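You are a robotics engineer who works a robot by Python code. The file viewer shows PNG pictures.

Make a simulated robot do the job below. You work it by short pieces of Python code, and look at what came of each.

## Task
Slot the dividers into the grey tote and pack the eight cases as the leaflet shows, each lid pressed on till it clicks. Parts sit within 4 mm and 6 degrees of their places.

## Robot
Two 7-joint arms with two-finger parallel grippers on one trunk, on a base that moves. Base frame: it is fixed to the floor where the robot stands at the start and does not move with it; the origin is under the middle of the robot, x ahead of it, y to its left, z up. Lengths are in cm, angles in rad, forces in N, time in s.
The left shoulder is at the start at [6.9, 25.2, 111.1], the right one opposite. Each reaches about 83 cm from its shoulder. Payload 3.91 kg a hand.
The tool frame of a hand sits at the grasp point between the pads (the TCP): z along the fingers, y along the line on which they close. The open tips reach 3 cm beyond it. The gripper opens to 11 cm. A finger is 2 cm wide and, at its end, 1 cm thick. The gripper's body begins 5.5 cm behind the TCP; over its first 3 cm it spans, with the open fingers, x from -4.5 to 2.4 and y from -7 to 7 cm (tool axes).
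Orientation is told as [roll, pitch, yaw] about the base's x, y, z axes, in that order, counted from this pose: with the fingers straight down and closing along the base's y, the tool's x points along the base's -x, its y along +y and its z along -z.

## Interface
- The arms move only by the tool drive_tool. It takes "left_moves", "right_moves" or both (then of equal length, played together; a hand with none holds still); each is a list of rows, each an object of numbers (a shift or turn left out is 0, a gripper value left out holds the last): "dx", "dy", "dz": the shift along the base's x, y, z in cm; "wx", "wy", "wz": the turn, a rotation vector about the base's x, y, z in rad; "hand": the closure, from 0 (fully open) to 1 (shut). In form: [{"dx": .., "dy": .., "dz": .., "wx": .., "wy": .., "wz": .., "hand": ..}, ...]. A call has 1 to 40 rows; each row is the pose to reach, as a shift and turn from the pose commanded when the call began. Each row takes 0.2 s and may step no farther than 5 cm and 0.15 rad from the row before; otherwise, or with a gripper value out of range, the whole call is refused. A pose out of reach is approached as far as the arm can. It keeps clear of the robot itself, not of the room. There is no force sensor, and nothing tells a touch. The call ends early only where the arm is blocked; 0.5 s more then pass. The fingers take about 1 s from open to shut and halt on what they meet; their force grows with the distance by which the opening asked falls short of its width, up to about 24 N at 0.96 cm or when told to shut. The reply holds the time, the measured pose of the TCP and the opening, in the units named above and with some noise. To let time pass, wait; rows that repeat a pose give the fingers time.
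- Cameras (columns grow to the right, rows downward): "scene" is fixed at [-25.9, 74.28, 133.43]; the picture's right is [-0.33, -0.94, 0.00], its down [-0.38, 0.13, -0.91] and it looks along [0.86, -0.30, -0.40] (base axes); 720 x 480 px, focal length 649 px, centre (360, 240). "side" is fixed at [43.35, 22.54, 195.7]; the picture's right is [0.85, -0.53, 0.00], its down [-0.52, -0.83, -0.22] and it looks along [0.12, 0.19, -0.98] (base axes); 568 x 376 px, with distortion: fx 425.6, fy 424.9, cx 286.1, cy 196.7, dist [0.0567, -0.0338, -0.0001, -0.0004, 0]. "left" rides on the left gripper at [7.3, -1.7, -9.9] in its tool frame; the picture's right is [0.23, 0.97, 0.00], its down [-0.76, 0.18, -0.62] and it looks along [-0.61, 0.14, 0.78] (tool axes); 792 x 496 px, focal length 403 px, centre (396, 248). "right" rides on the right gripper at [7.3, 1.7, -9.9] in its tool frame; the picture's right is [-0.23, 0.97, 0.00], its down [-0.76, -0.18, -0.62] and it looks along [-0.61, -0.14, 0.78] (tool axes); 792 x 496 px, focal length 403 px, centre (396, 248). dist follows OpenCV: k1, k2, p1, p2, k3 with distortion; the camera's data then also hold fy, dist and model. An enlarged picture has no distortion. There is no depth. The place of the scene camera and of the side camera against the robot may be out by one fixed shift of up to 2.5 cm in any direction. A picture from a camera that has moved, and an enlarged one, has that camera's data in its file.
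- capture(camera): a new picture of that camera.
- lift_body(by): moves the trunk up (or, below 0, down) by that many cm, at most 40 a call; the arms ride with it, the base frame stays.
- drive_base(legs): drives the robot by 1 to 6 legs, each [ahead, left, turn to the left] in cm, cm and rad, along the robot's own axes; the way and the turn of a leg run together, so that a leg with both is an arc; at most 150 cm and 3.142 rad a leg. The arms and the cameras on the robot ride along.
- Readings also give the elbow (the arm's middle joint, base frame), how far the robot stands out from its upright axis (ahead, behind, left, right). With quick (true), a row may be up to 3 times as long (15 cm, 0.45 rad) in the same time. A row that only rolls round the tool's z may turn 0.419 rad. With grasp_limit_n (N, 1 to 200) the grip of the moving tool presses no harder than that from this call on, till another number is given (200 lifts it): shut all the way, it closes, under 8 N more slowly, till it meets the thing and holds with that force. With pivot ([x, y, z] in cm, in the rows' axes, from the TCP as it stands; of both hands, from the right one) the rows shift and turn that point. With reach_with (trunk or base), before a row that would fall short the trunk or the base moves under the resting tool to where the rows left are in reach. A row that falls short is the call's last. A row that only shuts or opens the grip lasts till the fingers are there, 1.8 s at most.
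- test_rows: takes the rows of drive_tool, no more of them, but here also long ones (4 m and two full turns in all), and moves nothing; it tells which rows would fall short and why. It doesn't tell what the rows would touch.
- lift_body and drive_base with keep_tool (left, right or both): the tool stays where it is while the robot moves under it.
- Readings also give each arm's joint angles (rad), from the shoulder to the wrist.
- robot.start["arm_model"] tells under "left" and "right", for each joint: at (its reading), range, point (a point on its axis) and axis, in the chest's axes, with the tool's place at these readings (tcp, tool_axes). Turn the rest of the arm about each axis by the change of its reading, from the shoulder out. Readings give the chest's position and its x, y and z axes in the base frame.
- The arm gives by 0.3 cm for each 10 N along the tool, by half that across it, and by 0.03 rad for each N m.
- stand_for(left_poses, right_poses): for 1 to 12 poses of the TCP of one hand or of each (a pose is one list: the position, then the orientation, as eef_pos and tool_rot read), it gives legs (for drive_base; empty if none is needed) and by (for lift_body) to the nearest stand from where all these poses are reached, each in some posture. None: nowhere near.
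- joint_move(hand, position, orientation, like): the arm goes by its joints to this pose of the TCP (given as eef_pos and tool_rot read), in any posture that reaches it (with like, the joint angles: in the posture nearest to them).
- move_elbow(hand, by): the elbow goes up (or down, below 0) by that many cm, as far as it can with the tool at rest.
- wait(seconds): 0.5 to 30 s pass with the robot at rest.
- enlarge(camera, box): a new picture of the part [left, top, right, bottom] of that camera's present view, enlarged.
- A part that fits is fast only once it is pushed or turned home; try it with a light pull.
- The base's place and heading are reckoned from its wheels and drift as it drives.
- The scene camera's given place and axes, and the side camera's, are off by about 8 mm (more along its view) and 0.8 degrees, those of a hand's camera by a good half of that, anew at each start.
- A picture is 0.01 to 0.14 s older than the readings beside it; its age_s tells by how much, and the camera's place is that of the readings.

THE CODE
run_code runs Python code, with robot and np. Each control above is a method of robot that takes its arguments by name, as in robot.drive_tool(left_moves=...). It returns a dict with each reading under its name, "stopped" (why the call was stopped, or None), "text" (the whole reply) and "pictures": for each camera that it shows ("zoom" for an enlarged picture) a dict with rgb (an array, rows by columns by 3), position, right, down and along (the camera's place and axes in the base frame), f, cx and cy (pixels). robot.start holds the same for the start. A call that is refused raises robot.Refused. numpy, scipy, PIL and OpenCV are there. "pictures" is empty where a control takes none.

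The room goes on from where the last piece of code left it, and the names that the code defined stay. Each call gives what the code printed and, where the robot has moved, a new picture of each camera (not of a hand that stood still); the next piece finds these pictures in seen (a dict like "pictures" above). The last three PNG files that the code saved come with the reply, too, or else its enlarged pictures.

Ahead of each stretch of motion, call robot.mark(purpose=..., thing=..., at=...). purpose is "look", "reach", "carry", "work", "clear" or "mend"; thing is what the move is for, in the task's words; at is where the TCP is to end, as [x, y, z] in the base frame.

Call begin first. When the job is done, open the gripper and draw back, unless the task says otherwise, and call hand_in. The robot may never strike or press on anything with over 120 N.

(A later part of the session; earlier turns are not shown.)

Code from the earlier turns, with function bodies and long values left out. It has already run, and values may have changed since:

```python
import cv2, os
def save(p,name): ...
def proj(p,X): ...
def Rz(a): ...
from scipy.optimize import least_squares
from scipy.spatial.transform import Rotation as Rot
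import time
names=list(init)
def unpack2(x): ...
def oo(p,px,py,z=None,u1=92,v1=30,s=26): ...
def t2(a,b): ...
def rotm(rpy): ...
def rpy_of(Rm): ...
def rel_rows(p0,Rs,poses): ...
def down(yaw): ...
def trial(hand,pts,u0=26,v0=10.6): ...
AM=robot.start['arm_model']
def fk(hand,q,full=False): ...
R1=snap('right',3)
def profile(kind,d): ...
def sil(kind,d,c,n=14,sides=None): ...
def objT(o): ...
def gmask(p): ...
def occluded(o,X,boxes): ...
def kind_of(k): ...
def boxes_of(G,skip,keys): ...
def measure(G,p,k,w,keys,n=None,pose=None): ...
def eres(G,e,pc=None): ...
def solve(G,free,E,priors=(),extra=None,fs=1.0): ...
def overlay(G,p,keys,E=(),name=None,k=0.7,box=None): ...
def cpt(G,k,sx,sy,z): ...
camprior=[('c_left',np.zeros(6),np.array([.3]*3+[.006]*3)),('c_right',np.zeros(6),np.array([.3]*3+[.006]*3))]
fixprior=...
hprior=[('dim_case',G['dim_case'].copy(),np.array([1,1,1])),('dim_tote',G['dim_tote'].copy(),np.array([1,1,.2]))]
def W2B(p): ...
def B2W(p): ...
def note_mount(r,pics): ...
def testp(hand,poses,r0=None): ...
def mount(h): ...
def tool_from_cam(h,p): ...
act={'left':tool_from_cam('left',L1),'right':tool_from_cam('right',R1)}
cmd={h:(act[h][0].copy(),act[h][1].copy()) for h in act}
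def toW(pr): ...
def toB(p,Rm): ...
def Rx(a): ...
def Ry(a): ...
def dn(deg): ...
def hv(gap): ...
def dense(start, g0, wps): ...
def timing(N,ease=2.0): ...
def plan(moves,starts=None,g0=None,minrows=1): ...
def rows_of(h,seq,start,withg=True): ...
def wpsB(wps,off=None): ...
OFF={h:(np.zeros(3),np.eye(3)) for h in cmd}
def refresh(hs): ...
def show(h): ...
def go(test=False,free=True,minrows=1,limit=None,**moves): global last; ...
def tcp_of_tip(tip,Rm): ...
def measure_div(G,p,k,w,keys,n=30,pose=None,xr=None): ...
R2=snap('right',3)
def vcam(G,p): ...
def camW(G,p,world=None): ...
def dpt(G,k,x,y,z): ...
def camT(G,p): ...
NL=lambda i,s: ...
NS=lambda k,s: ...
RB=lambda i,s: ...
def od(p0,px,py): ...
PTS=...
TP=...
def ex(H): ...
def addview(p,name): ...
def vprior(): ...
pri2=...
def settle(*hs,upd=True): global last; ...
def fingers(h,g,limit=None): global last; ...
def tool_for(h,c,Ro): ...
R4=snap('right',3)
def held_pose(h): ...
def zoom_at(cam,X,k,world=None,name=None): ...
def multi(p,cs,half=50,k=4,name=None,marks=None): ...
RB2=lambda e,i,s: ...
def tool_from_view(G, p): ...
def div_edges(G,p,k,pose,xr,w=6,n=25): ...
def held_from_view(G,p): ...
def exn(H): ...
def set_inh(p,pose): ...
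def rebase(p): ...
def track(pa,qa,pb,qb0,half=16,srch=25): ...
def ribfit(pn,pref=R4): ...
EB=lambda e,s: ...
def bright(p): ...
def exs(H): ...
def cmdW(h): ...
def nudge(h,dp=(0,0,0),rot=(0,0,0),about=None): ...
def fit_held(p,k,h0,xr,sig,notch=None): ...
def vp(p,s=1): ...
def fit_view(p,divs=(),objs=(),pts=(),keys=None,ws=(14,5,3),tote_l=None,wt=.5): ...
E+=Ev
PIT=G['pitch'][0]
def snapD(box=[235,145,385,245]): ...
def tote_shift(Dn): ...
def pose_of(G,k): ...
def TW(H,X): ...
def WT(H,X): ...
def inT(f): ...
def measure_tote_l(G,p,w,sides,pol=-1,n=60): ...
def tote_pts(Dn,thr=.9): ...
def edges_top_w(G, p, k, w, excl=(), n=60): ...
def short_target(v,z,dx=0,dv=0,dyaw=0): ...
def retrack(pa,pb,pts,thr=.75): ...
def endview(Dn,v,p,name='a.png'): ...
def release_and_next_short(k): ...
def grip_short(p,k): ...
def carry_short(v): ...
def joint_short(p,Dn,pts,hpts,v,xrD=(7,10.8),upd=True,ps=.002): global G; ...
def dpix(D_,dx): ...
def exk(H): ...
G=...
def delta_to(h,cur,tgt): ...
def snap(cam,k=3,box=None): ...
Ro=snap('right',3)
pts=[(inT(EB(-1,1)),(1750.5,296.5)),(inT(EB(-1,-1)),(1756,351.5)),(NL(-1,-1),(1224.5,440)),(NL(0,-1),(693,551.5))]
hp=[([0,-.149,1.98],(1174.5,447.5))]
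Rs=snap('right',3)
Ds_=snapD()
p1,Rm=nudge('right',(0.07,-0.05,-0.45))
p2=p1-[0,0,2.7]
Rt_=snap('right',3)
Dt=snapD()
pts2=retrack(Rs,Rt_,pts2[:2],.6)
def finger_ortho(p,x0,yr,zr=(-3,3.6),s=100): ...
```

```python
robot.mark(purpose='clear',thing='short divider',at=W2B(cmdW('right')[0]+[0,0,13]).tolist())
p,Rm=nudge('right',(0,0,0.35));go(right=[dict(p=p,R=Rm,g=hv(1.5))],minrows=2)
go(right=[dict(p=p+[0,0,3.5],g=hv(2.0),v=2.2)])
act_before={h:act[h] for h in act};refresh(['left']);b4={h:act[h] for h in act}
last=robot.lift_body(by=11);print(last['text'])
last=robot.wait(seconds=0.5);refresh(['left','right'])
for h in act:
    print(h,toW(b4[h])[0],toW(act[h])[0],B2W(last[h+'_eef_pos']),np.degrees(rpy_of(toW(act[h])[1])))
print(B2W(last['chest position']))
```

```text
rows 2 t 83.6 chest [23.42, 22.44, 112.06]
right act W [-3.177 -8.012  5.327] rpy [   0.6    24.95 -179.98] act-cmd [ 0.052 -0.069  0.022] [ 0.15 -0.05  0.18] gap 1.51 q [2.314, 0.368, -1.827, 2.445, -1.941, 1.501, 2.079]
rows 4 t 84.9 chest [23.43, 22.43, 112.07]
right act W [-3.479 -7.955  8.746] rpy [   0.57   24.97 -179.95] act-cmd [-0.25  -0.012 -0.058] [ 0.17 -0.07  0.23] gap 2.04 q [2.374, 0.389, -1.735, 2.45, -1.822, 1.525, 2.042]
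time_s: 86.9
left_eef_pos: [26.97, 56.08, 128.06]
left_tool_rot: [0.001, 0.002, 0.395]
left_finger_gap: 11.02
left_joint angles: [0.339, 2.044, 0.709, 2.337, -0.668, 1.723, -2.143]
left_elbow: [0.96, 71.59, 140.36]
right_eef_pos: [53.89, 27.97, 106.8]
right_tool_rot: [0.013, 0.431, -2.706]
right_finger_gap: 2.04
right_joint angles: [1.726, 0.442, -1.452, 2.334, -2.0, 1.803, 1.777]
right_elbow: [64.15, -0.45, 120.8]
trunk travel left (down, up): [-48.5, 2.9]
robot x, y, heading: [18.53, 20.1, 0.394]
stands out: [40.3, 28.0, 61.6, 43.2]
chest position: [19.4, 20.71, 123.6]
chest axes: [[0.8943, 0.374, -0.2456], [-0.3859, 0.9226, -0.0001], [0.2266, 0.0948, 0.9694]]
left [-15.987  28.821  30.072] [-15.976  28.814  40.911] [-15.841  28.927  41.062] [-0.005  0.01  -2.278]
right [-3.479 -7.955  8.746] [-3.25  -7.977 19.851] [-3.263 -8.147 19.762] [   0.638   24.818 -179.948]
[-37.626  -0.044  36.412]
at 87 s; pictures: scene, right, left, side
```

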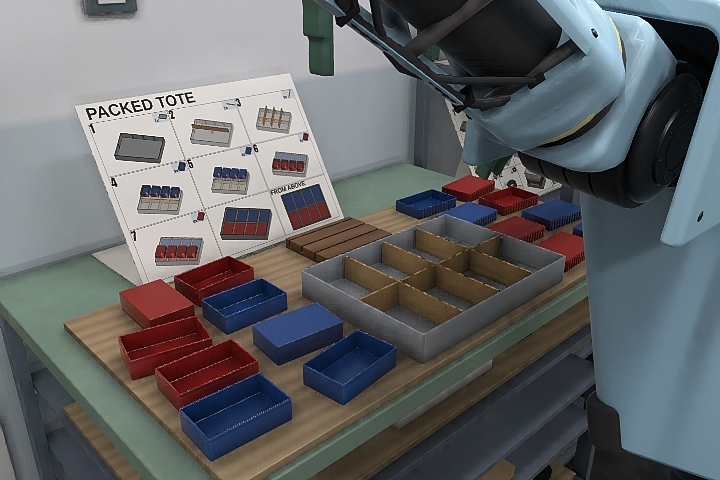

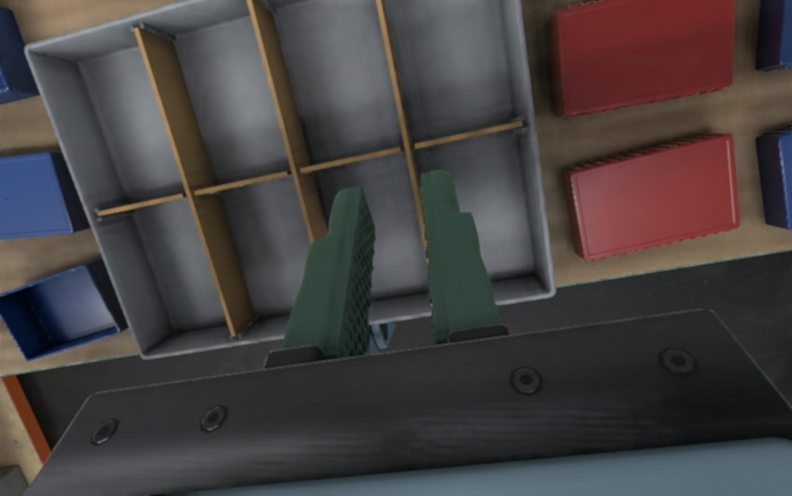

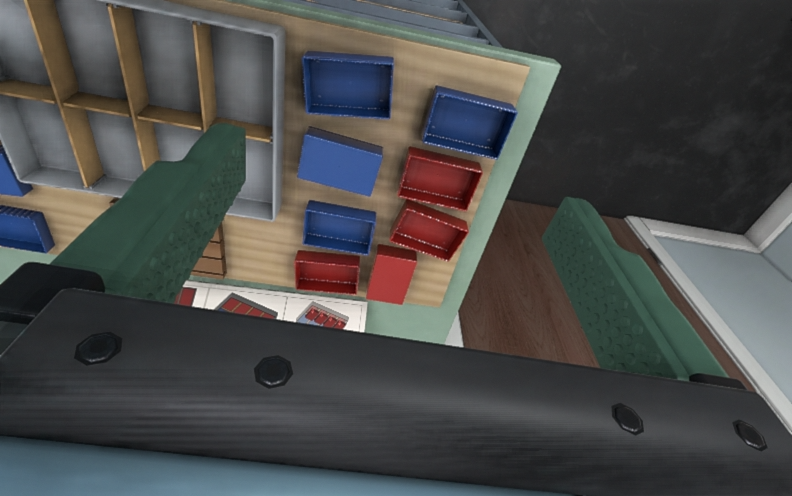

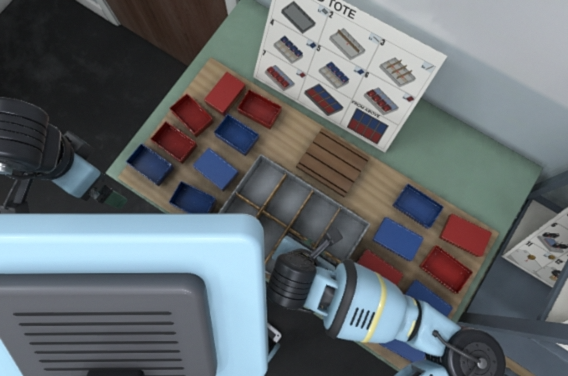

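```python
for h in cmd: cmd[h]=(cmd[h][0]+[0,0,11],cmd[h][1])
L2=snap('left',3);R11=snap('right',3);addview(L2,'L2');addview(R11,'R11')
Sn=snap('scene',6,[290,205,580,370]);Sn['world']='wf';Dn=snapD()
DV=['dL','dS1','dS2','dS3'];KEYS=names+['tote']+DV
G['toteA']=pose_of(G,'tote')
En=[]
for p in (L2,R11):
    Ev=fit_view(p,objs=names+['tote'],keys=KEYS,ws=(12,5,3));En+=Ev
for p in (Sn,Dn):
    e=measure(G,p,'tote',3,KEYS,n=60)
    if e: En.append(e)
for p in (L2,R11,Sn,Dn):
    for k in DV: En+=edges_top_w(G,p,k,4,n=30)
VSu=['v_R1','v_R2','v_L1','v_L0','v_R0','v_R3','v_R4','v_Ra','v_L2','v_R11']
def vpr(ks): return [(k,np.zeros(6),np.array([.07]*3+[.0016]*3)) for k in ks]
PTS=[(p,f,q) for p,f,q in PTS]
Gold=dict(G)
def ex(H):
    H2=dict(H)
    for k in DV: H2[k]=H[k+'_rack']
    cams={};o=[]
    for p,f,q in PTS:
        if id(p) not in cams: cams[id(p)]=camW(H,p)
        o.append((proj(cams[id(p)],f(H2))[0]-q)/1.0)
    for p,s,g,q in TP:
        t=H['tip'];o.append((proj(camT(H,p),[t[0],s*(g/2+t[1]),t[2]])[0]-q)/2)
    for k in DV:
        o.append(np.array([H[k][3]/.005,H[k][4]/.001,(H[k][2]-H['floor'][0])/.01,H[k+'_rack'][3]/.002,H[k+'_rack'][4]/.0005,(H[k+'_rack'][2]-H['zrack'][0])/.01]))
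    o.append(np.array([WT(H,H['dL'][:3])[1]/.05]+[WT(H,H[k][:3])[0]/.05 for k in DV[1:]]))
    return np.concatenate(o)
G['floor']=np.array([.28]);t=time.time()
free=['zb','w1','w0','c_left','c_right','c_scene','c_side','dim_case','dim_lid','dim_tote','zrack','pitch','rib','tip','floor','tote']+DV+[k+'_rack' for k in DV]+VSu+names
G,SD=solve(G,free,E+En,camprior+fixprior+hprior+pri2+vpr(VSu),ex);print(time.time()-t)
for k in free[:-16]: print(k,G[k],SD[k])
print([(e['p']['cam'],e['k'],len(e['q']),round(float(np.median(eres(G,e))),1)) for e in En])
overlay(G,R11,KEYS,En,name='a.png');
```

```text
view [ 0.014  0.083  0.066 -0.    -0.001  0.002] sd [0.037 0.032 0.036 0.001 0.001 0.   ] [('cR_flip', 51, 0.25), ('cR1', 56, 0.74), ('cB1', 56, 0.37), ('cR2', 40, 0.34), ('cR3', 45, 0.11), ('cB_flip', 56, 0.27), ('cB2', 56, 0.09), ('cB3', 56, 0.54), ('lB_flip', 30, 0.16), ('lB1', 5, 0.32), ('tote', 76, 0.21)]  
tool [-15.956  28.908  40.983] [-0.03 -0.05 -2.16]
view [ 0.116 -0.164 -0.139  0.002  0.    -0.001] sd [0.028 0.018 0.008 0.    0.001 0.   ] [('cB1', 10, 0.47), ('cB_flip', 15, 3.1), ('cB3', 24, 1.98), ('lR2', 42, 1.16), ('lB2', 12, 0.4), ('lR3', 50, 0.96), ('lB3', 16, 0.36), ('tote', 60, 0.12)]  
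tool [-3.132 -8.107 19.716] [  0.48  24.82 179.91]
49.205546379089355
zb [87.206] [0.092]
w1 [53.445 36.597  0.435] [0.032 0.035 0.001]
w0 [52.978 35.973  0.429] [0.085 0.073 0.002]
c_left [-0.373 -0.091  0.545 -0.003 -0.004 -0.003] [0.025 0.056 0.091 0.001 0.001 0.001]
c_right [ 0.022 -0.462 -0.247  0.001 -0.003 -0.008] [0.022 0.052 0.088 0.001 0.001 0.001]
c_scene [-0.265 -0.203 -0.794 -0.003 -0.006 -0.006] [0.029 0.085 0.111 0.    0.    0.   ]
c_side [ 0.385  0.114  0.563  0.002 -0.002  0.001] [0.063 0.08  0.14  0.001 0.001 0.   ]
dim_case [10.161  6.479  2.739] [0.012 0.009 0.006]
dim_lid [10.639  6.726  2.056] [0.013 0.009 0.007]
dim_tote [24.074 32.867  4.327] [0.027 0.036 0.008]
zrack [0.401] [0.009]
pitch [8.085] [0.012]
rib [11.422  0.358  3.9  ] [0.017 0.005 0.019]
tip [0.94  0.077 3.008] [0.051 0.02  0.085]
floor [0.174] [0.009]
tote [ 0.06   0.041 -0.003] [0.004 0.005 0.   ]
dL [ 0.136  0.041  0.17  -0.002 -0.     1.568] [0.021 0.05  0.009 0.005 0.001 0.001]
dS1 [ 0.087  8.12   0.18  -0.     0.001 -0.005] [0.05  0.022 0.008 0.005 0.001 0.001]
dS2 [ 0.06   0.02   0.169 -0.003 -0.    -0.001] [0.05  0.02  0.008 0.005 0.001 0.001]
dS3 [ 0.033 -8.023  0.177 -0.002  0.    -0.002] [0.05  0.022 0.009 0.005 0.001 0.001]
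dL_rack [26.208  0.057  0.402 -0.    -0.     1.571] [0.03  0.012 0.009 0.002 0.    0.001]
dS1_rack [16.037  0.041  0.401  0.    -0.     1.571] [0.02  0.02  0.008 0.002 0.    0.001]
dS2_rack [19.431  0.044  0.401  0.    -0.     1.571] [0.023 0.019 0.008 0.002 0.    0.001]
dS3_rack [22.825  0.029  0.401 -0.001 -0.     1.571] [0.027 0.019 0.008 0.002 0.    0.001]
v_R1 [-0.045 -0.063 -0.044 -0.002  0.001  0.001] [0.045 0.039 0.03  0.001 0.001 0.001]
v_R2 [-0.121  0.096  0.004 -0.     0.    -0.   ] [0.04  0.048 0.033 0.001 0.001 0.001]
v_L1 [ 0.038  0.069 -0.014 -0.     0.    -0.001] [0.045 0.044 0.038 0.001 0.001 0.001]
v_L0 [ 0.043 -0.056 -0.052  0.001 -0.002  0.   ] [0.057 0.057 0.039 0.001 0.001 0.001]
v_R0 [-0.043  0.056  0.045  0.002 -0.     0.   ] [0.057 0.057 0.045 0.001 0.001 0.001]
v_R3 [-0.124  0.     0.095  0.001  0.     0.001] [0.038 0.07  0.034 0.001 0.001 0.001]
v_R4 [ 0.064 -0.088 -0.022 -0.    -0.     0.001] [0.039 0.042 0.028 0.001 0.001 0.001]
v_Ra [ 0.048  0.001  0.11   0.    -0.001 -0.002] [0.037 0.07  0.032 0.001 0.001 0.001]
v_L2 [ 0.076  0.058  0.024 -0.001 -0.     0.002] [0.046 0.044 0.041 0.001 0.001 0.001]
v_R11 [ 0.064 -0.073 -0.143  0.001 -0.    -0.001] [0.051 0.042 0.028 0.001 0.001 0.001]
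[('left', 'cR_flip', 51, 0.2), ('left', 'cR1', 56, 0.7), ('left', 'cB1', 56, -0.2), ('left', 'cR2', 40, 0.3), ('left', 'cR3', 45, -0.1), ('left', 'cB_flip', 56, 0.2), ('left', 'cB2', 56, -0.0), ('left', 'cB3', 56, 0.2), ('left', 'lB_flip', 30, 0.1), ('left', 'lB1', 5, -0.7), ('left', 'tote', 76, 0.1), ('right', 'cB1', 10, 0.4), ('right', 'cB_flip', 15, 2.6), ('right', 'cB3', 24, 1.6), ('right', 'lR2', 42, -1.0), ('right', 'lB2', 12, -0.1), ('right', 'lR3', 50, -0.3), ('right', 'lB3', 16, 0.2), ('right', 'tote', 60, 0.0), ('scene', 'tote', 185, 0.1), ('side', 'tote', 101, -0.0), ('left', 'dL', 17, -0.5), ('left', 'dL', 17, -0.1), ('left', 'dS1', 14, -0.4), ('left', 'dS1', 14, -0.7), ('left', 'dS2', 22, -0.3), ('left', 'dS2', 23, -0.5), ('left', 'dS3', 27, -0.4), ('left', 'dS3', 27, -0.3), ('right', 'dL', 22, -0.2), ('right', 'dS1', 28, -0.2), ('right', 'dS1', 28, -0.1), ('right', 'dS2', 20, -0.2), ('right', 'dS2', 20, -0.2), ('right', 'dS3', 20, -0.2), ('right', 'dS3', 15, -0.4), ('scene', 'dL', 22, -0.2), ('scene', 'dL', 15, -0.5), ('scene', 'dS1', 12, -0.5), ('scene', 'dS1', 21, -0.3), ('scene', 'dS2', 27, -0.5), ('scene', 'dS2', 28, -0.4), ('scene', 'dS3', 4, -0.4), ('scene', 'dS3', 27, -0.2), ('side', 'dL', 15, -1.1), ('side', 'dL', 15, -0.4), ('side', 'dS1', 16, -0.1), ('side', 'dS1', 16, -0.5), ('side', 'dS2', 20, -0.4), ('side', 'dS2', 20, -0.3), ('side', 'dS3', 14, -0.2)]
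at 87 s; pictures: a.png
```

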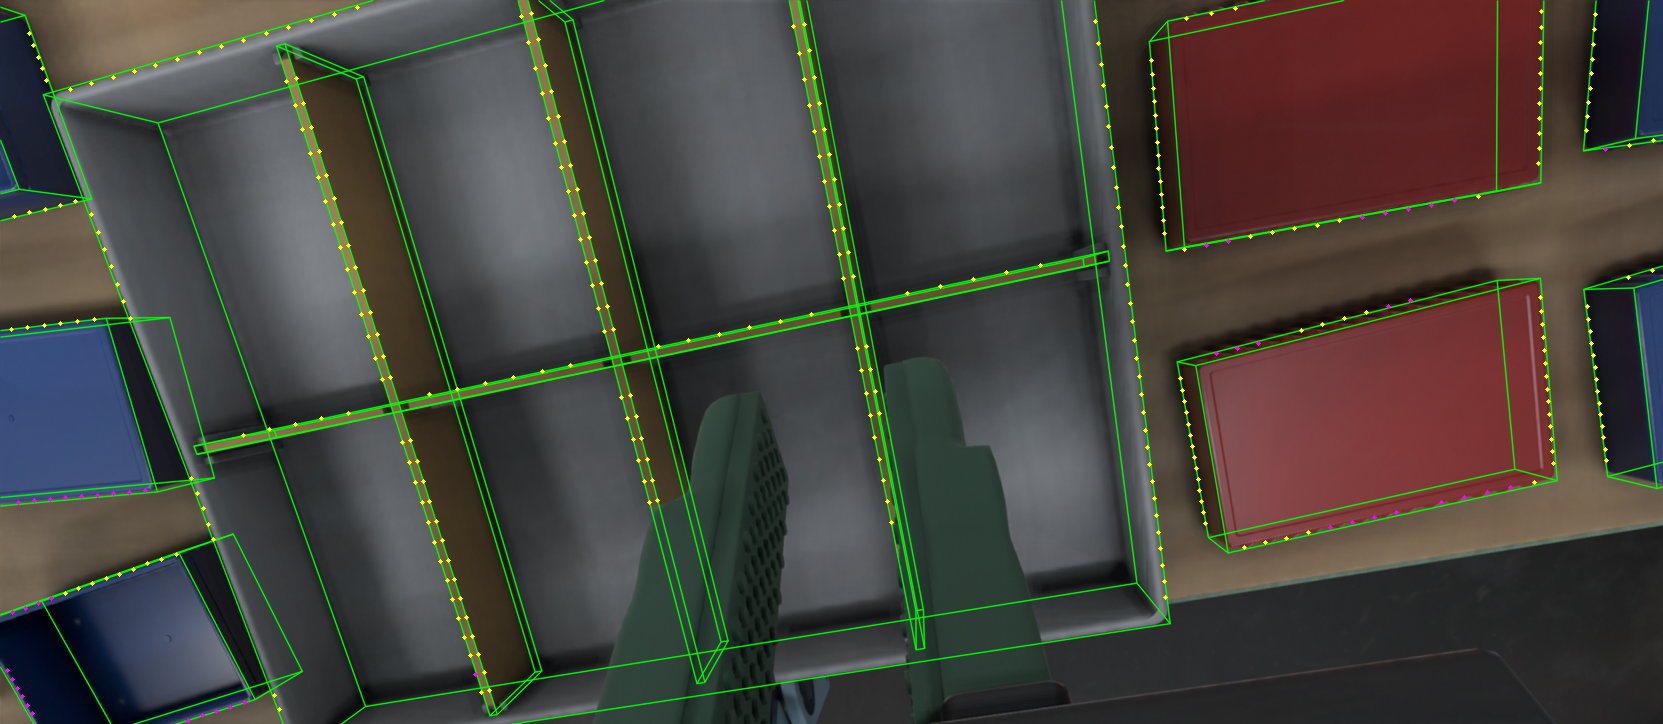

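```python
PIT=G['pitch'][0];FL=0.22
CV=[12.13,4.04,-4.04,-12.13];CX=5.92
def cell(row,j): return TW(G,[CX*(1 if row=='B' else -1),CV[j],FL])
for k in names: print(k,G[k][:2],np.degrees(G[k][2]).round(1))
OFF['left']=(np.zeros(3),np.eye(3));OFF['right']=(Rz(G['w1'][2])@np.array([.03,.08,0.02]),np.eye(3))
park=[dict(p=[0,-27,17],R=dn(-100),g=hv(3))]
def case_trip(k,row,j,ypick,yplace):
    x,y,a=G[k];c=cell(row,j)
    return [dict(p=[x,y,10],R=dn(ypick)),dict(p=[x,y,3.9],b=0),dict(p=[x,y,9.5]),dict(p=c+[0,0,9.5],R=dn(yplace)),dict(p=c+[0,0,3.9],b=0),dict(p=c+[0,0,9.5])]
def testseq(**moves):
    # long rows, one per waypoint
    kw={}
    n=max(len(w) for w in moves.values())
    for h,w in moves.items():
        ws=wpsB(w,OFF[h]);P=cmd[h][0];Rm=cmd[h][1];seq=[]
        for x in ws:
            P=x['p'] if x.get('p') is not None else P;Rm=x['R'] if x.get('R') is not None else Rm;seq.append((P,Rm))
        seq+=[seq[-1]]*(n-len(seq));kw[h+'_moves']=rel_rows(cmd[h][0],cmd[h][1],seq)
    try: t=robot.test_rows(**kw)['text']
    except robot.Refused as e: t='refused '+str(e)
    print(t[:420]);return 'every row is in reach' in t
for k in('cB1','cB3','cB2'):
    for yp in(0,180):
        a=np.degrees(G[k][2]);print(k,yp,end=': ')
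        testseq(left=case_trip(k,'B',2,a,yp),right=park)
```

```text
cR_flip [21.497 34.461] -1.7
cR1 [22.965 24.27 ] 94.0
cB1 [13.598 25.228] 88.8
cR2 [11.577 38.437] 77.3
cR3 [ 2.817 37.746] 87.1
cB_flip [ 2.733 24.225] 84.0
cB2 [-5.522 39.28 ] 87.6
cB3 [-7.269 24.264] 97.0
lB_flip [ 23.219 -24.213] 87.9
lR1 [ 23.223 -37.669] 95.9
lB1 [ 13.166 -24.27 ] 93.1
lR_flip [ 13.131 -37.652] 84.8
lR2 [  3.057 -24.228] 88.0
lB2 [  3.085 -37.673] 84.8
lR3 [ -7.039 -24.25 ] 93.3
lB3 [ -7.017 -37.695] 96.1
cB1 0: left hand would fall short: row 4, 5, 6 (row 4: joint 1, 2 at its end (1 is at the shoulder); short by 20.3 cm and 1.03 rad; another posture of the arm reaches the last pose; with reach_with the robot looks for a place from which the rows are in reach)
cB1 180: left hand would fall short: row 4, 5, 6 (row 4: joint 1, 2 at its end (1 is at the shoulder); short by 20.3 cm and 3.124 rad; another posture of the arm reaches the last pose; with reach_with the robot looks for a place from which the rows are in reach)
cB3 0: left hand would fall short: row 1, 4, 5, 6 (row 1: joint 4 at its end (1 is at the shoulder); short by 20.9 cm and 1.117 rad; another posture of the arm reaches the last pose; with reach_with the robot looks for a place from which the rows are in reach)
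cB3 180: left hand would fall short: row 1, 4, 5, 6 (row 1: joint 4 at its end (1 is at the shoulder); short by 20.9 cm and 1.117 rad; another posture of the arm reaches the last pose; with reach_with the robot looks for a place from which the rows are in reach)
cB2 0: left hand would fall short: row 4, 5, 6 (row 4: joint 1, 2 at its end (1 is at the shoulder); short by 16.1 cm and 0.559 rad; another posture of the arm reaches the last pose; with reach_with the robot looks for a place from which the rows are in reach)
cB2 180: left hand would fall short: row 4, 5, 6 (row 4: joint 2, 7 at its end (1 is at the shoulder); short by 17.7 cm and 1.833 rad; another posture of the arm reaches the last pose; with reach_with the robot looks for a place from which the rows are in reach)
at 87 s; pictures: scene, side
```

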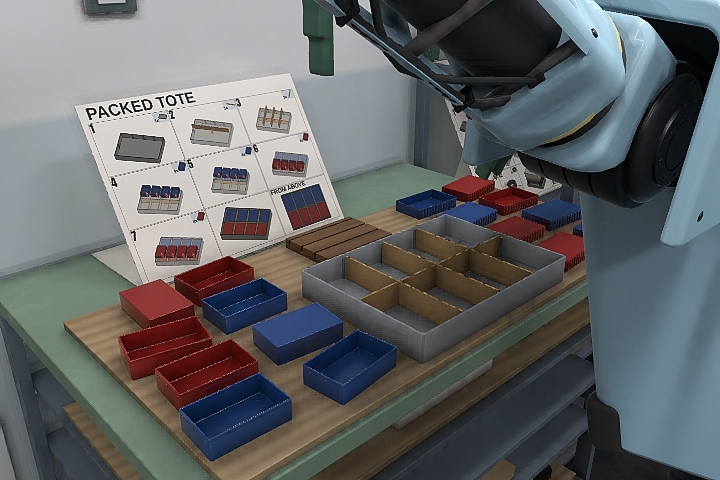

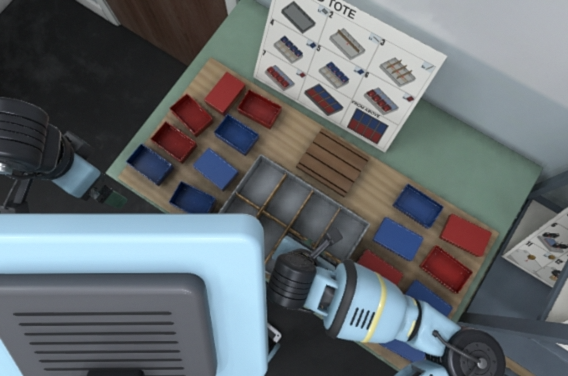

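```python
def chest(): return np.array(last['chest position']),np.array(last['chest axes']).T
def fkW(h,q):
    c,Rc=chest();P,A,pts=fk(h,q,True);return B2W(Rc@P+c),Rz(G['w1'][2]).T@Rc@A,np.array([B2W(Rc@x+c) for x in pts])
def ik(h,p,Rm,q0,elbow=None):
    lo,hi=np.array(AM[h]['range']).T
    def f(q):
        P,A,pts=fkW(h,q);o=[P-p,30*Rot.from_matrix(A@Rm.T).as_rotvec(),0.02*(q-q0)]
        if elbow is not None: o.append(.01*(pts[3]-elbow))
        return np.concatenate(o)
    r=least_squares(f,np.clip(q0,lo+.01,hi-.01),bounds=(lo,hi));return r.x,np.linalg.norm(r.fun[:6])
qr=np.array(last['right_joint angles']);ql=np.array(last['left_joint angles'])
print(fkW('right',qr)[0],fkW('right',qr)[2][[1,3,5]],fkW('left',ql)[0],fkW('left',ql)[2][[1,3,5]])
Mr=np.diag([1,-1,1.])
P,A,pts=fk('right',qr,True)
import itertools
for s in itertools.product((1,-1),repeat=4):
    q=qr*[1,1,s[0],1,s[1],s[2],s[3]];P2,A2,pts2_=fk('left',q,True)
    if np.linalg.norm(P2-Mr@P)<1.5: print(s,np.abs(A2-Mr@A@Mr).max())
```

```text
[-3.347 -8.084 19.703] [[-36.659 -25.31   35.925]
 [ -5.873 -38.062  33.457]
 [-11.337  -7.881  36.94 ]] [-15.948  28.823  40.977] [[-34.694  25.05   35.925]
 [-32.818  53.695  53.021]
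 [-15.905  28.838  59.982]]
(1, 1, 1, 1) 0.00016748738833280083
(1, 1, 1, -1) 1.9007599644855744
at 87 s; pictures: none, as the robot has not moved
```

```python
x,y,a=G['cB1'];tp=np.array([x,y,13.]);Rm=down(a)
q1,err=ik('left',tp,Rm,np.array([1.5,.6,-1.3,1.6,-1.5,1.3,-.5]),elbow=np.array([-12,45,33.]));print(q1,err,fkW('left',q1)[2][[3,5]])
for s in np.linspace(0,1,11):
    P,A,pts=fkW('left',ql+(q1-ql)*s);print(round(s,1),P.round(1),A[:,2].round(2),pts[3].round(1),pts[5].round(1))
```

```text
[ 1.678  0.814 -1.486  1.623 -1.668  1.559 -0.748] 0.00011454358409359478 [[-9.031 46.199 32.666]
 [13.595 25.222 32.004]]
0.0 [-15.9  28.8  41. ] [-0. -0. -1.] [-32.8  53.7  53. ] [-15.9  28.8  60. ]
0.1 [-12.9  32.   40.4] [ 0.05 -0.14 -0.99] [-33.7  55.8  49. ] [-13.7  34.6  59.2]
0.2 [-9.8 35.  38.7] [ 0.08 -0.25 -0.96] [-33.6  57.3  44.7] [-11.4  39.7  57. ]
0.3 [-6.7 37.1 35.9] [ 0.1  -0.34 -0.93] [-32.5  58.1  40.6] [-8.6 43.6 53.6]
0.4 [-3.4 37.9 32.3] [ 0.1  -0.4  -0.91] [-30.4  58.2  36.8] [-5.2 45.6 49.6]
0.5 [-0.  37.3 28.3] [ 0.07 -0.44 -0.9 ] [-27.4  57.6  33.6] [-1.5 45.7 45.3]
0.6 [ 3.2 35.4 24.3] [ 0.04 -0.44 -0.9 ] [-23.9  56.3  31.4] [ 2.5 43.8 41.4]
0.7 [ 6.1 32.7 20.6] [-0.   -0.4  -0.92] [-20.   54.5  30.1] [ 6.2 40.2 38. ]
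0.8 [ 8.7 29.6 17.3] [-0.04 -0.31 -0.95] [-16.   52.1  29.9] [ 9.4 35.5 35.4]
0.9 [11.1 27.  14.7] [-0.04 -0.18 -0.98] [-12.3  49.3  30.8] [11.9 30.3 33.4]
1.0 [13.6 25.2 13. ] [-0.  0. -1.] [-9.  46.2 32.7] [13.6 25.2 32. ]
at 87 s; pictures: none, as the robot has not moved
```

```python
tp=np.array([x-0.5,y,15.]);q1,err=ik('left',tp,Rm,q1,elbow=np.array([-12,45,33.]))
pb,Rb_=toB(tp,Rm)
robot.mark(purpose='reach',thing='blue case',at=W2B([x,y,3.9]).tolist())
last=robot.joint_move(hand='left',position=pb.tolist(),orientation=rpy_of(Rb_).tolist(),like=q1.tolist());print(last['text'])
cmd['left']=(pb,Rb_);settle('left',upd=False)
L3=snap('left',3);addview(L3,'L3')
Ev=fit_view(L3,objs=[k for k in names if k[0]=='c']+['tote'],keys=KEYS,ws=(14,6,3))
overlay(G,L3,KEYS,Ev,name='a.png')
for k in('cB1','cB3','cB2'):
    for yp in(0,180):
        a=np.degrees(G[k][2]);print(k,yp,end=': ')
        testseq(left=case_trip(k,'B',2,a,yp),right=park)
```

```text
time_s: 91.9
left_eef_pos: [54.64, 64.93, 102.22]
left_tool_rot: [0.001, -0.002, 1.98]
left_finger_gap: 11.02
left_joint angles: [1.651, 0.82, -1.393, 1.655, -1.679, 1.637, -0.737]
left_elbow: [25.54, 74.78, 119.51]
right_eef_pos: [53.89, 27.87, 107.04]
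right_tool_rot: [0.013, 0.434, -2.708]
right_finger_gap: 2.04
right_joint angles: [1.728, 0.442, -1.452, 2.335, -2.0, 1.803, 1.778]
right_elbow: [63.89, -0.19, 120.66]
trunk travel left (down, up): [-48.5, 2.9]
robot x, y, heading: [18.53, 20.1, 0.394]
stands out: [57.4, 28.0, 54.8, 43.2]
chest position: [19.42, 20.8, 123.65]
chest axes: [[0.8945, 0.3742, -0.2445], [-0.3859, 0.9225, 0.0], [0.2256, 0.0944, 0.9696]]
left act W [13.011 25.135 14.984] rpy [ 0.12  0.03 88.58] act-cmd [-0.087 -0.093 -0.016] [-0.03  0.12 -0.19] gap 11.02 q [1.651, 0.82, -1.393, 1.655, -1.679, 1.637, -0.737]
view [ 0.015 -0.166  0.109  0.005 -0.    -0.002] sd [0.027 0.022 0.016 0.001 0.001 0.001] [('cR_flip', 25, 1.19), ('cR1', 26, 1.07), ('cB1', 27, 0.72), ('cR2', 54, 1.06), ('cR3', 47, 1.23), ('cB_flip', 51, 0.4), ('cB3', 10, 1.52)]  
tool [13.043 25.024 15.131] [ 0.11 -0.28 88.47]
cB1 0: every row is in reach
cB1 180: every row is in reach
cB3 0: every row is in reach
cB3 180: every row is in reach
cB2 0: every row is in reach
cB2 180: every row is in reach
at 92 s; pictures: scene, left, side, a.png
```

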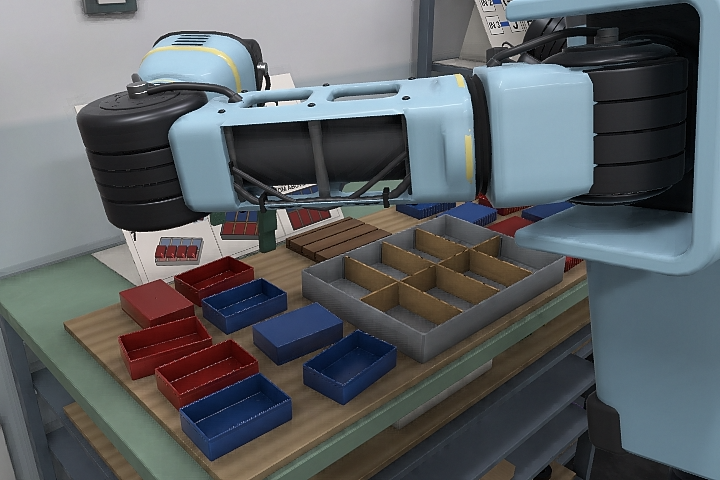

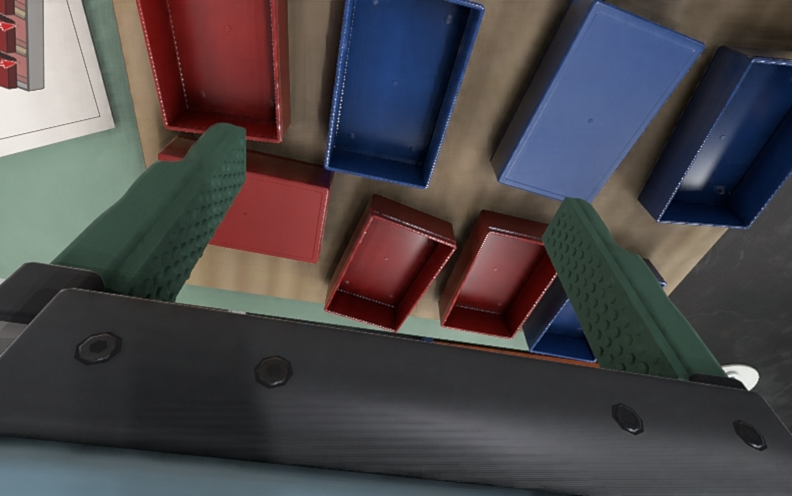

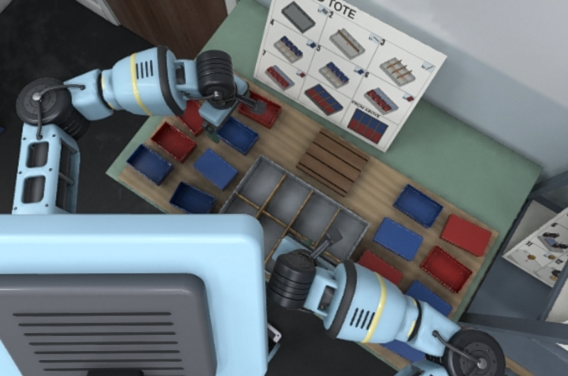

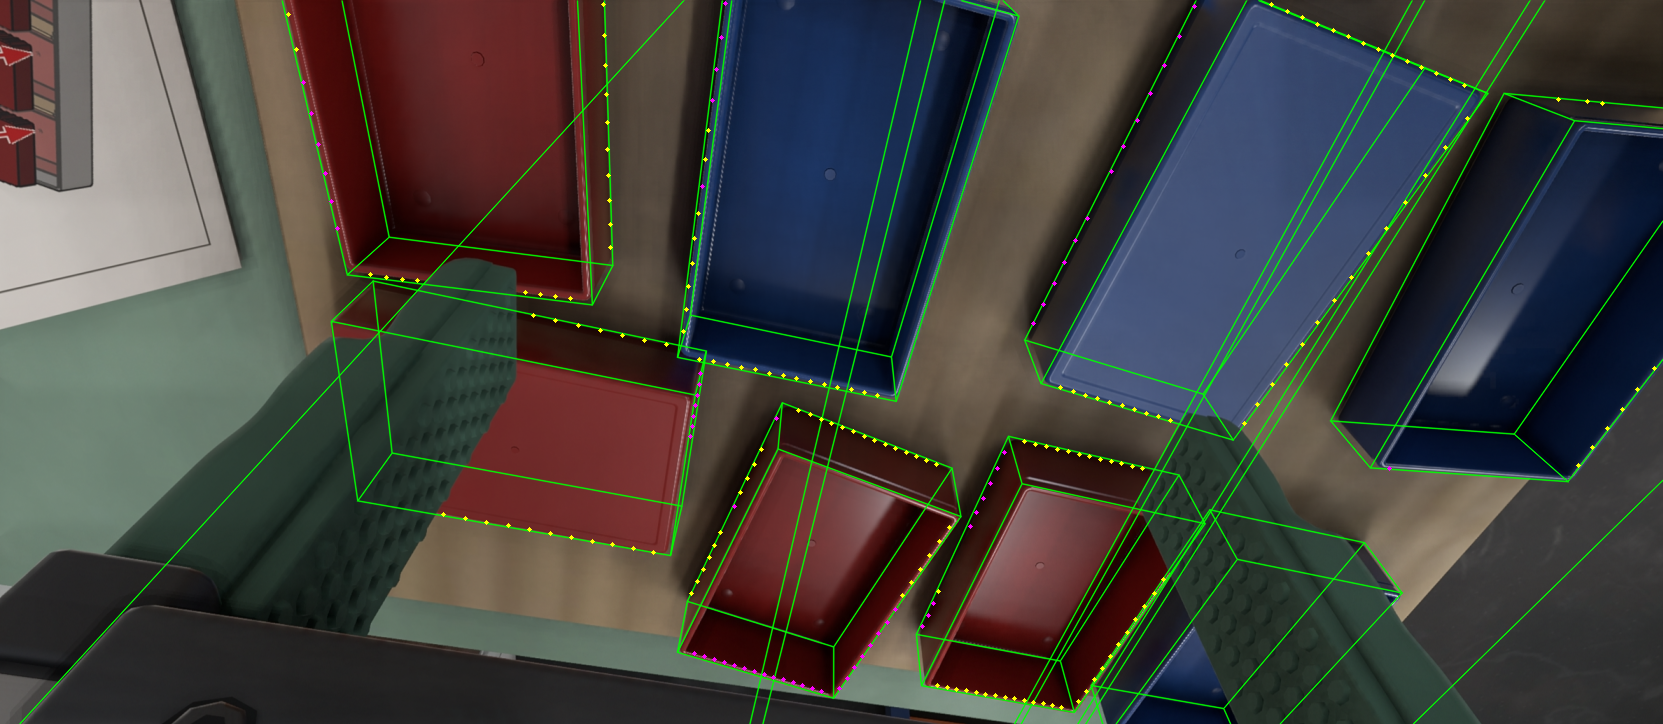

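```python
def draw_box(im,p,c,Rm,L,W,H,col=(0,255,0),off=(0,0),k=1):
    v=np.array([[sx*L/2,sy*W/2,z] for z in (0,H) for sx,sy in [(1,1),(1,-1),(-1,-1),(-1,1)]])@Rm.T+c
    dep=(v-p['position'])@p['along']
    for i,j in [(0,1),(1,2),(2,3),(3,0),(4,5),(5,6),(6,7),(7,4),(0,4),(1,5),(2,6),(3,7)]:
        a,b,da,db=v[i],v[j],dep[i],dep[j]
        if max(da,db)<3: continue
        if da<3: a=a+(b-a)*(3-da)/(db-da)
        elif db<3: b=b+(a-b)*(3-db)/(da-db)
        q=(proj(p,np.array([a,b]))-off)*k
        cv2.line(im,tuple(int(x*16) for x in q[0]),tuple(int(x*16) for x in q[1]),col,1,cv2.LINE_AA,4)
rebase(L3);OFF['left']=(OFF['left'][0]*.5,np.eye(3))
x,y,a=G['cB1']
go(left=[dict(p=[x,y,8.5],R=down(a),g=hv(3.0),b=1.5),dict(p=[x,y,3.9],v=2.0)],right=[dict(p=[2,-27,18],R=dn(-100),g=hv(3))])
fingers('left',hv(4.45));settle('left',upd=False)
L4=snap('left',3);addview(L4,'L4')
overlay(G,L4,['cB1'],name='a.png');
```

```text
rows 13 t 95.6 chest [19.4, 20.79, 123.67]
left act W [13.435 25.184  3.963] rpy [ 0.13  0.12 88.5 ] act-cmd [-0.19  -0.146  0.129] [-0.11  0.13 -0.27] gap 3.0 q [1.477, 0.777, -1.457, 1.546, -1.806, 1.438, -0.787]
right act W [  1.973 -27.118  18.021] rpy [  -0.25   -0.15 -100.04] act-cmd [-0.057 -0.198  0.001] [-0.1   0.27 -0.04] gap 2.93 q [1.775, 0.97, -1.489, 2.039, -1.567, 1.625, -0.365]
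left act W [13.43  25.188  3.982] rpy [ 0.1   0.12 88.5 ] act-cmd [-0.195 -0.143  0.148] [-0.12  0.1  -0.27] gap 4.01 q [1.477, 0.778, -1.457, 1.546, -1.808, 1.438, -0.787]
left act W [13.43  25.188  3.982] rpy [ 0.1   0.12 88.5 ] act-cmd [-0.195 -0.143  0.148] [-0.12  0.1  -0.27] gap 4.01 q [1.477, 0.778, -1.457, 1.546, -1.808, 1.438, -0.787]
at 101 s; pictures: scene, right, left, side, a.png
```

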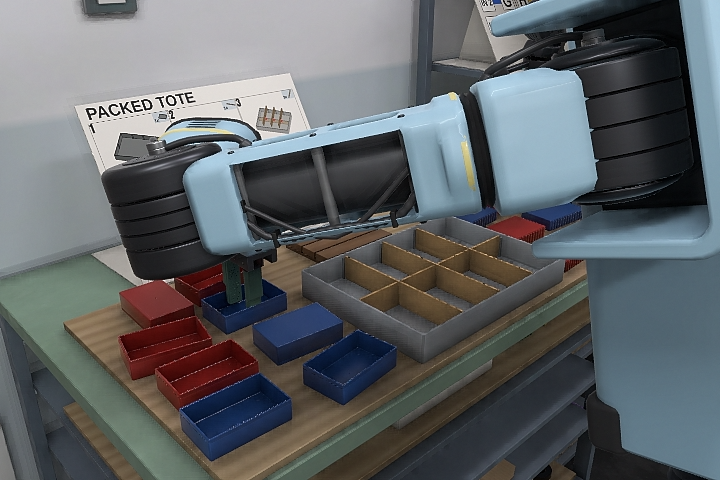

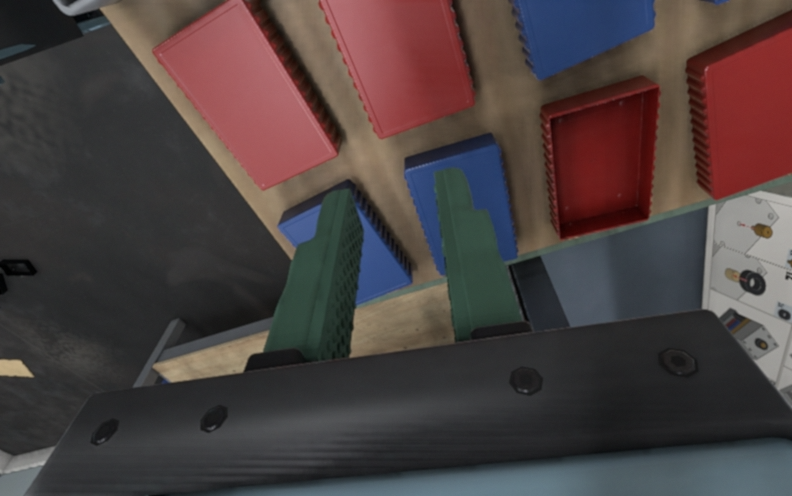

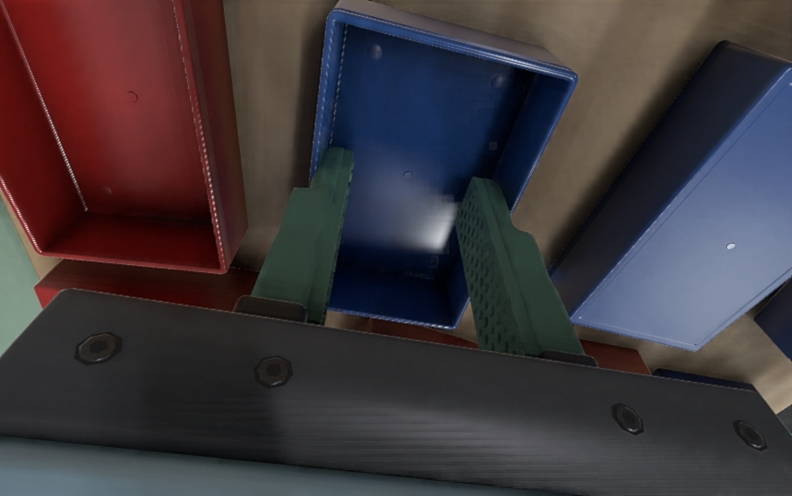

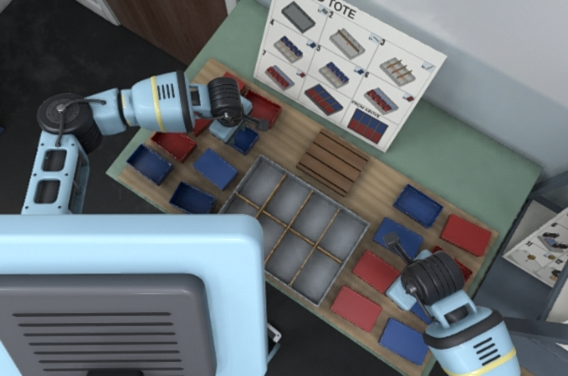

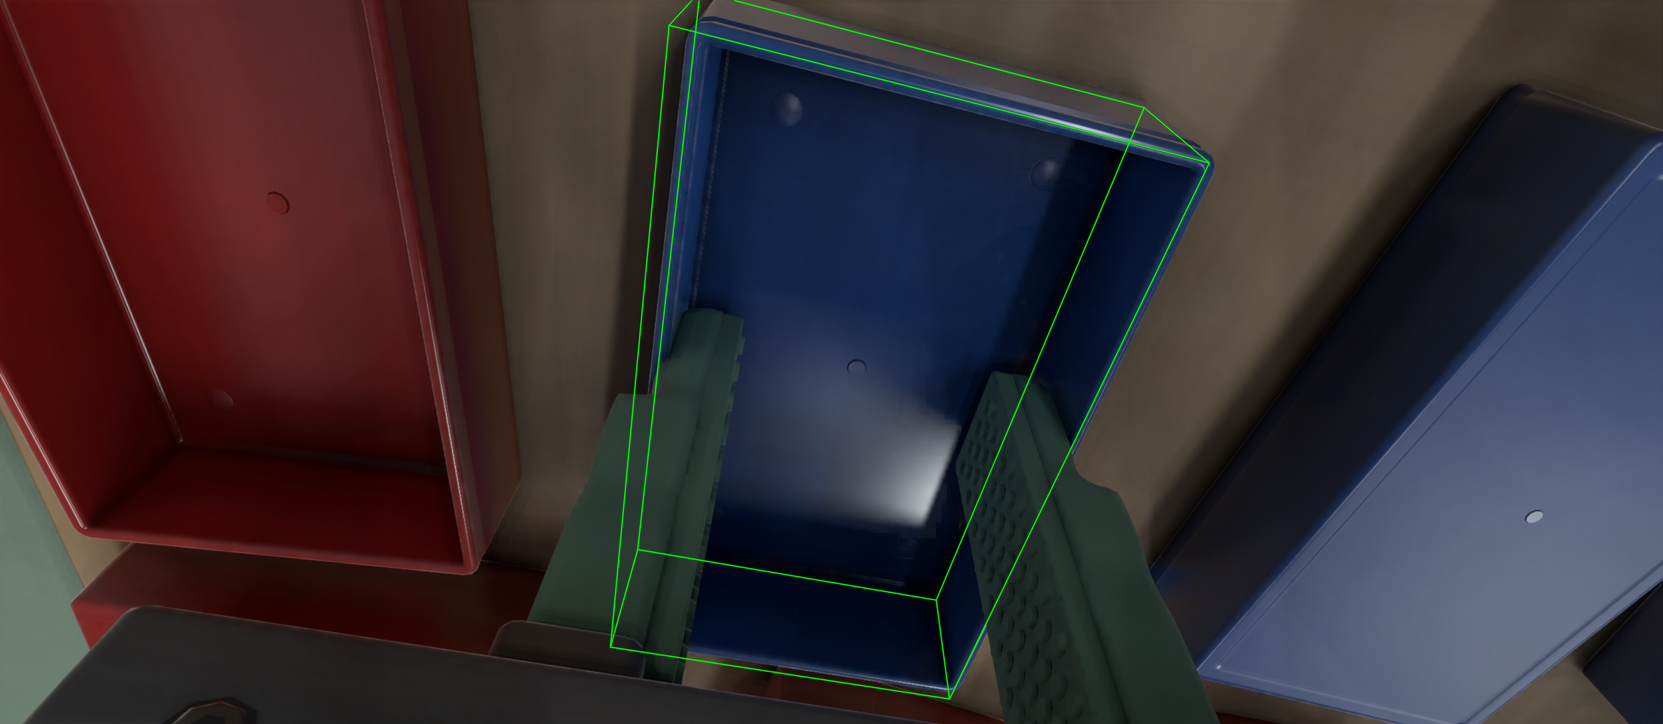

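```python
Ev=fit_view(L4,objs=['cR1','cB_flip'],keys=KEYS,ws=(14,6,3))
G['held']=pose_of(G,'cB1').copy()
def fit_obj(p,k,h0,sig,ws=(20,8,3),keys=(),extra=None):
    G['held']=np.array(h0,float)
    for w in ws:
        e=measure(G,p,k,w,list(keys),n=24,pose=G['held']);e['key']='held'
        H,SD=solve(G,['held'],[e],[('held',np.array(h0,float),np.array(sig))],extra);G['held']=H['held']
    print('obj',G['held'][:3],np.degrees(G['held'][3:]).round(2),len(e['q']),np.median(abs(eres(G,e))).round(2));return G['held'].copy(),e
h,e=fit_obj(L4,'cB1',G['held'],[.3,.3,.02,.002,.002,.02])
def obj_ortho(p,pose,z,xr,yr,s=100,gain=1.6,grid=.5):
    pc=camW(G,p);Rm,c=objT(pose);xs=np.arange(xr[0],xr[1],1/s);ys=np.arange(yr[1],yr[0],-1/s);X,Y=np.meshgrid(xs,ys)
    uv=proj(pc,np.stack([X.ravel(),Y.ravel(),np.full(X.size,z)],1)@Rm.T+c).astype(np.float32).reshape(*X.shape,2)
    im=np.clip(cv2.remap(p['rgb'],uv[...,0],uv[...,1],cv2.INTER_CUBIC).astype(np.float32)*gain,0,255).astype(np.uint8)
    for x in np.arange(np.ceil(xr[0]/grid)*grid,xr[1],grid): X_=int(round((x-xr[0])*s));cv2.line(im,(X_,0),(X_,10),(255,255,0),1);cv2.putText(im,'%g'%round(x,2),(X_-8,22),0,.35,(255,255,0),1)
    for y in np.arange(np.ceil(yr[0]/grid)*grid,yr[1],grid): Y_=int(round((yr[1]-y)*s));cv2.line(im,(0,Y_),(10,Y_),(255,255,0),1);cv2.putText(im,'%g'%round(y,2),(12,Y_+4),0,.35,(255,255,0),1)
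    return im
save(obj_ortho(L4,h,2.74,(-6,6),(-4,4),s=120,gain=2.0),'a.png')
```

```text
view [ 0.147  0.067  0.075 -0.002 -0.     0.001] sd [0.02  0.024 0.013 0.001 0.001 0.001] [('cR1', 30, 0.79), ('cB_flip', 27, 0.63)]  
tool [13.57  25.237  4.046] [ 0.08  0.21 88.58]
obj [13.573 25.154  0.11 ] [ 0.15  0.12 88.75] 66 0.34
at 101 s; pictures: a.png
```

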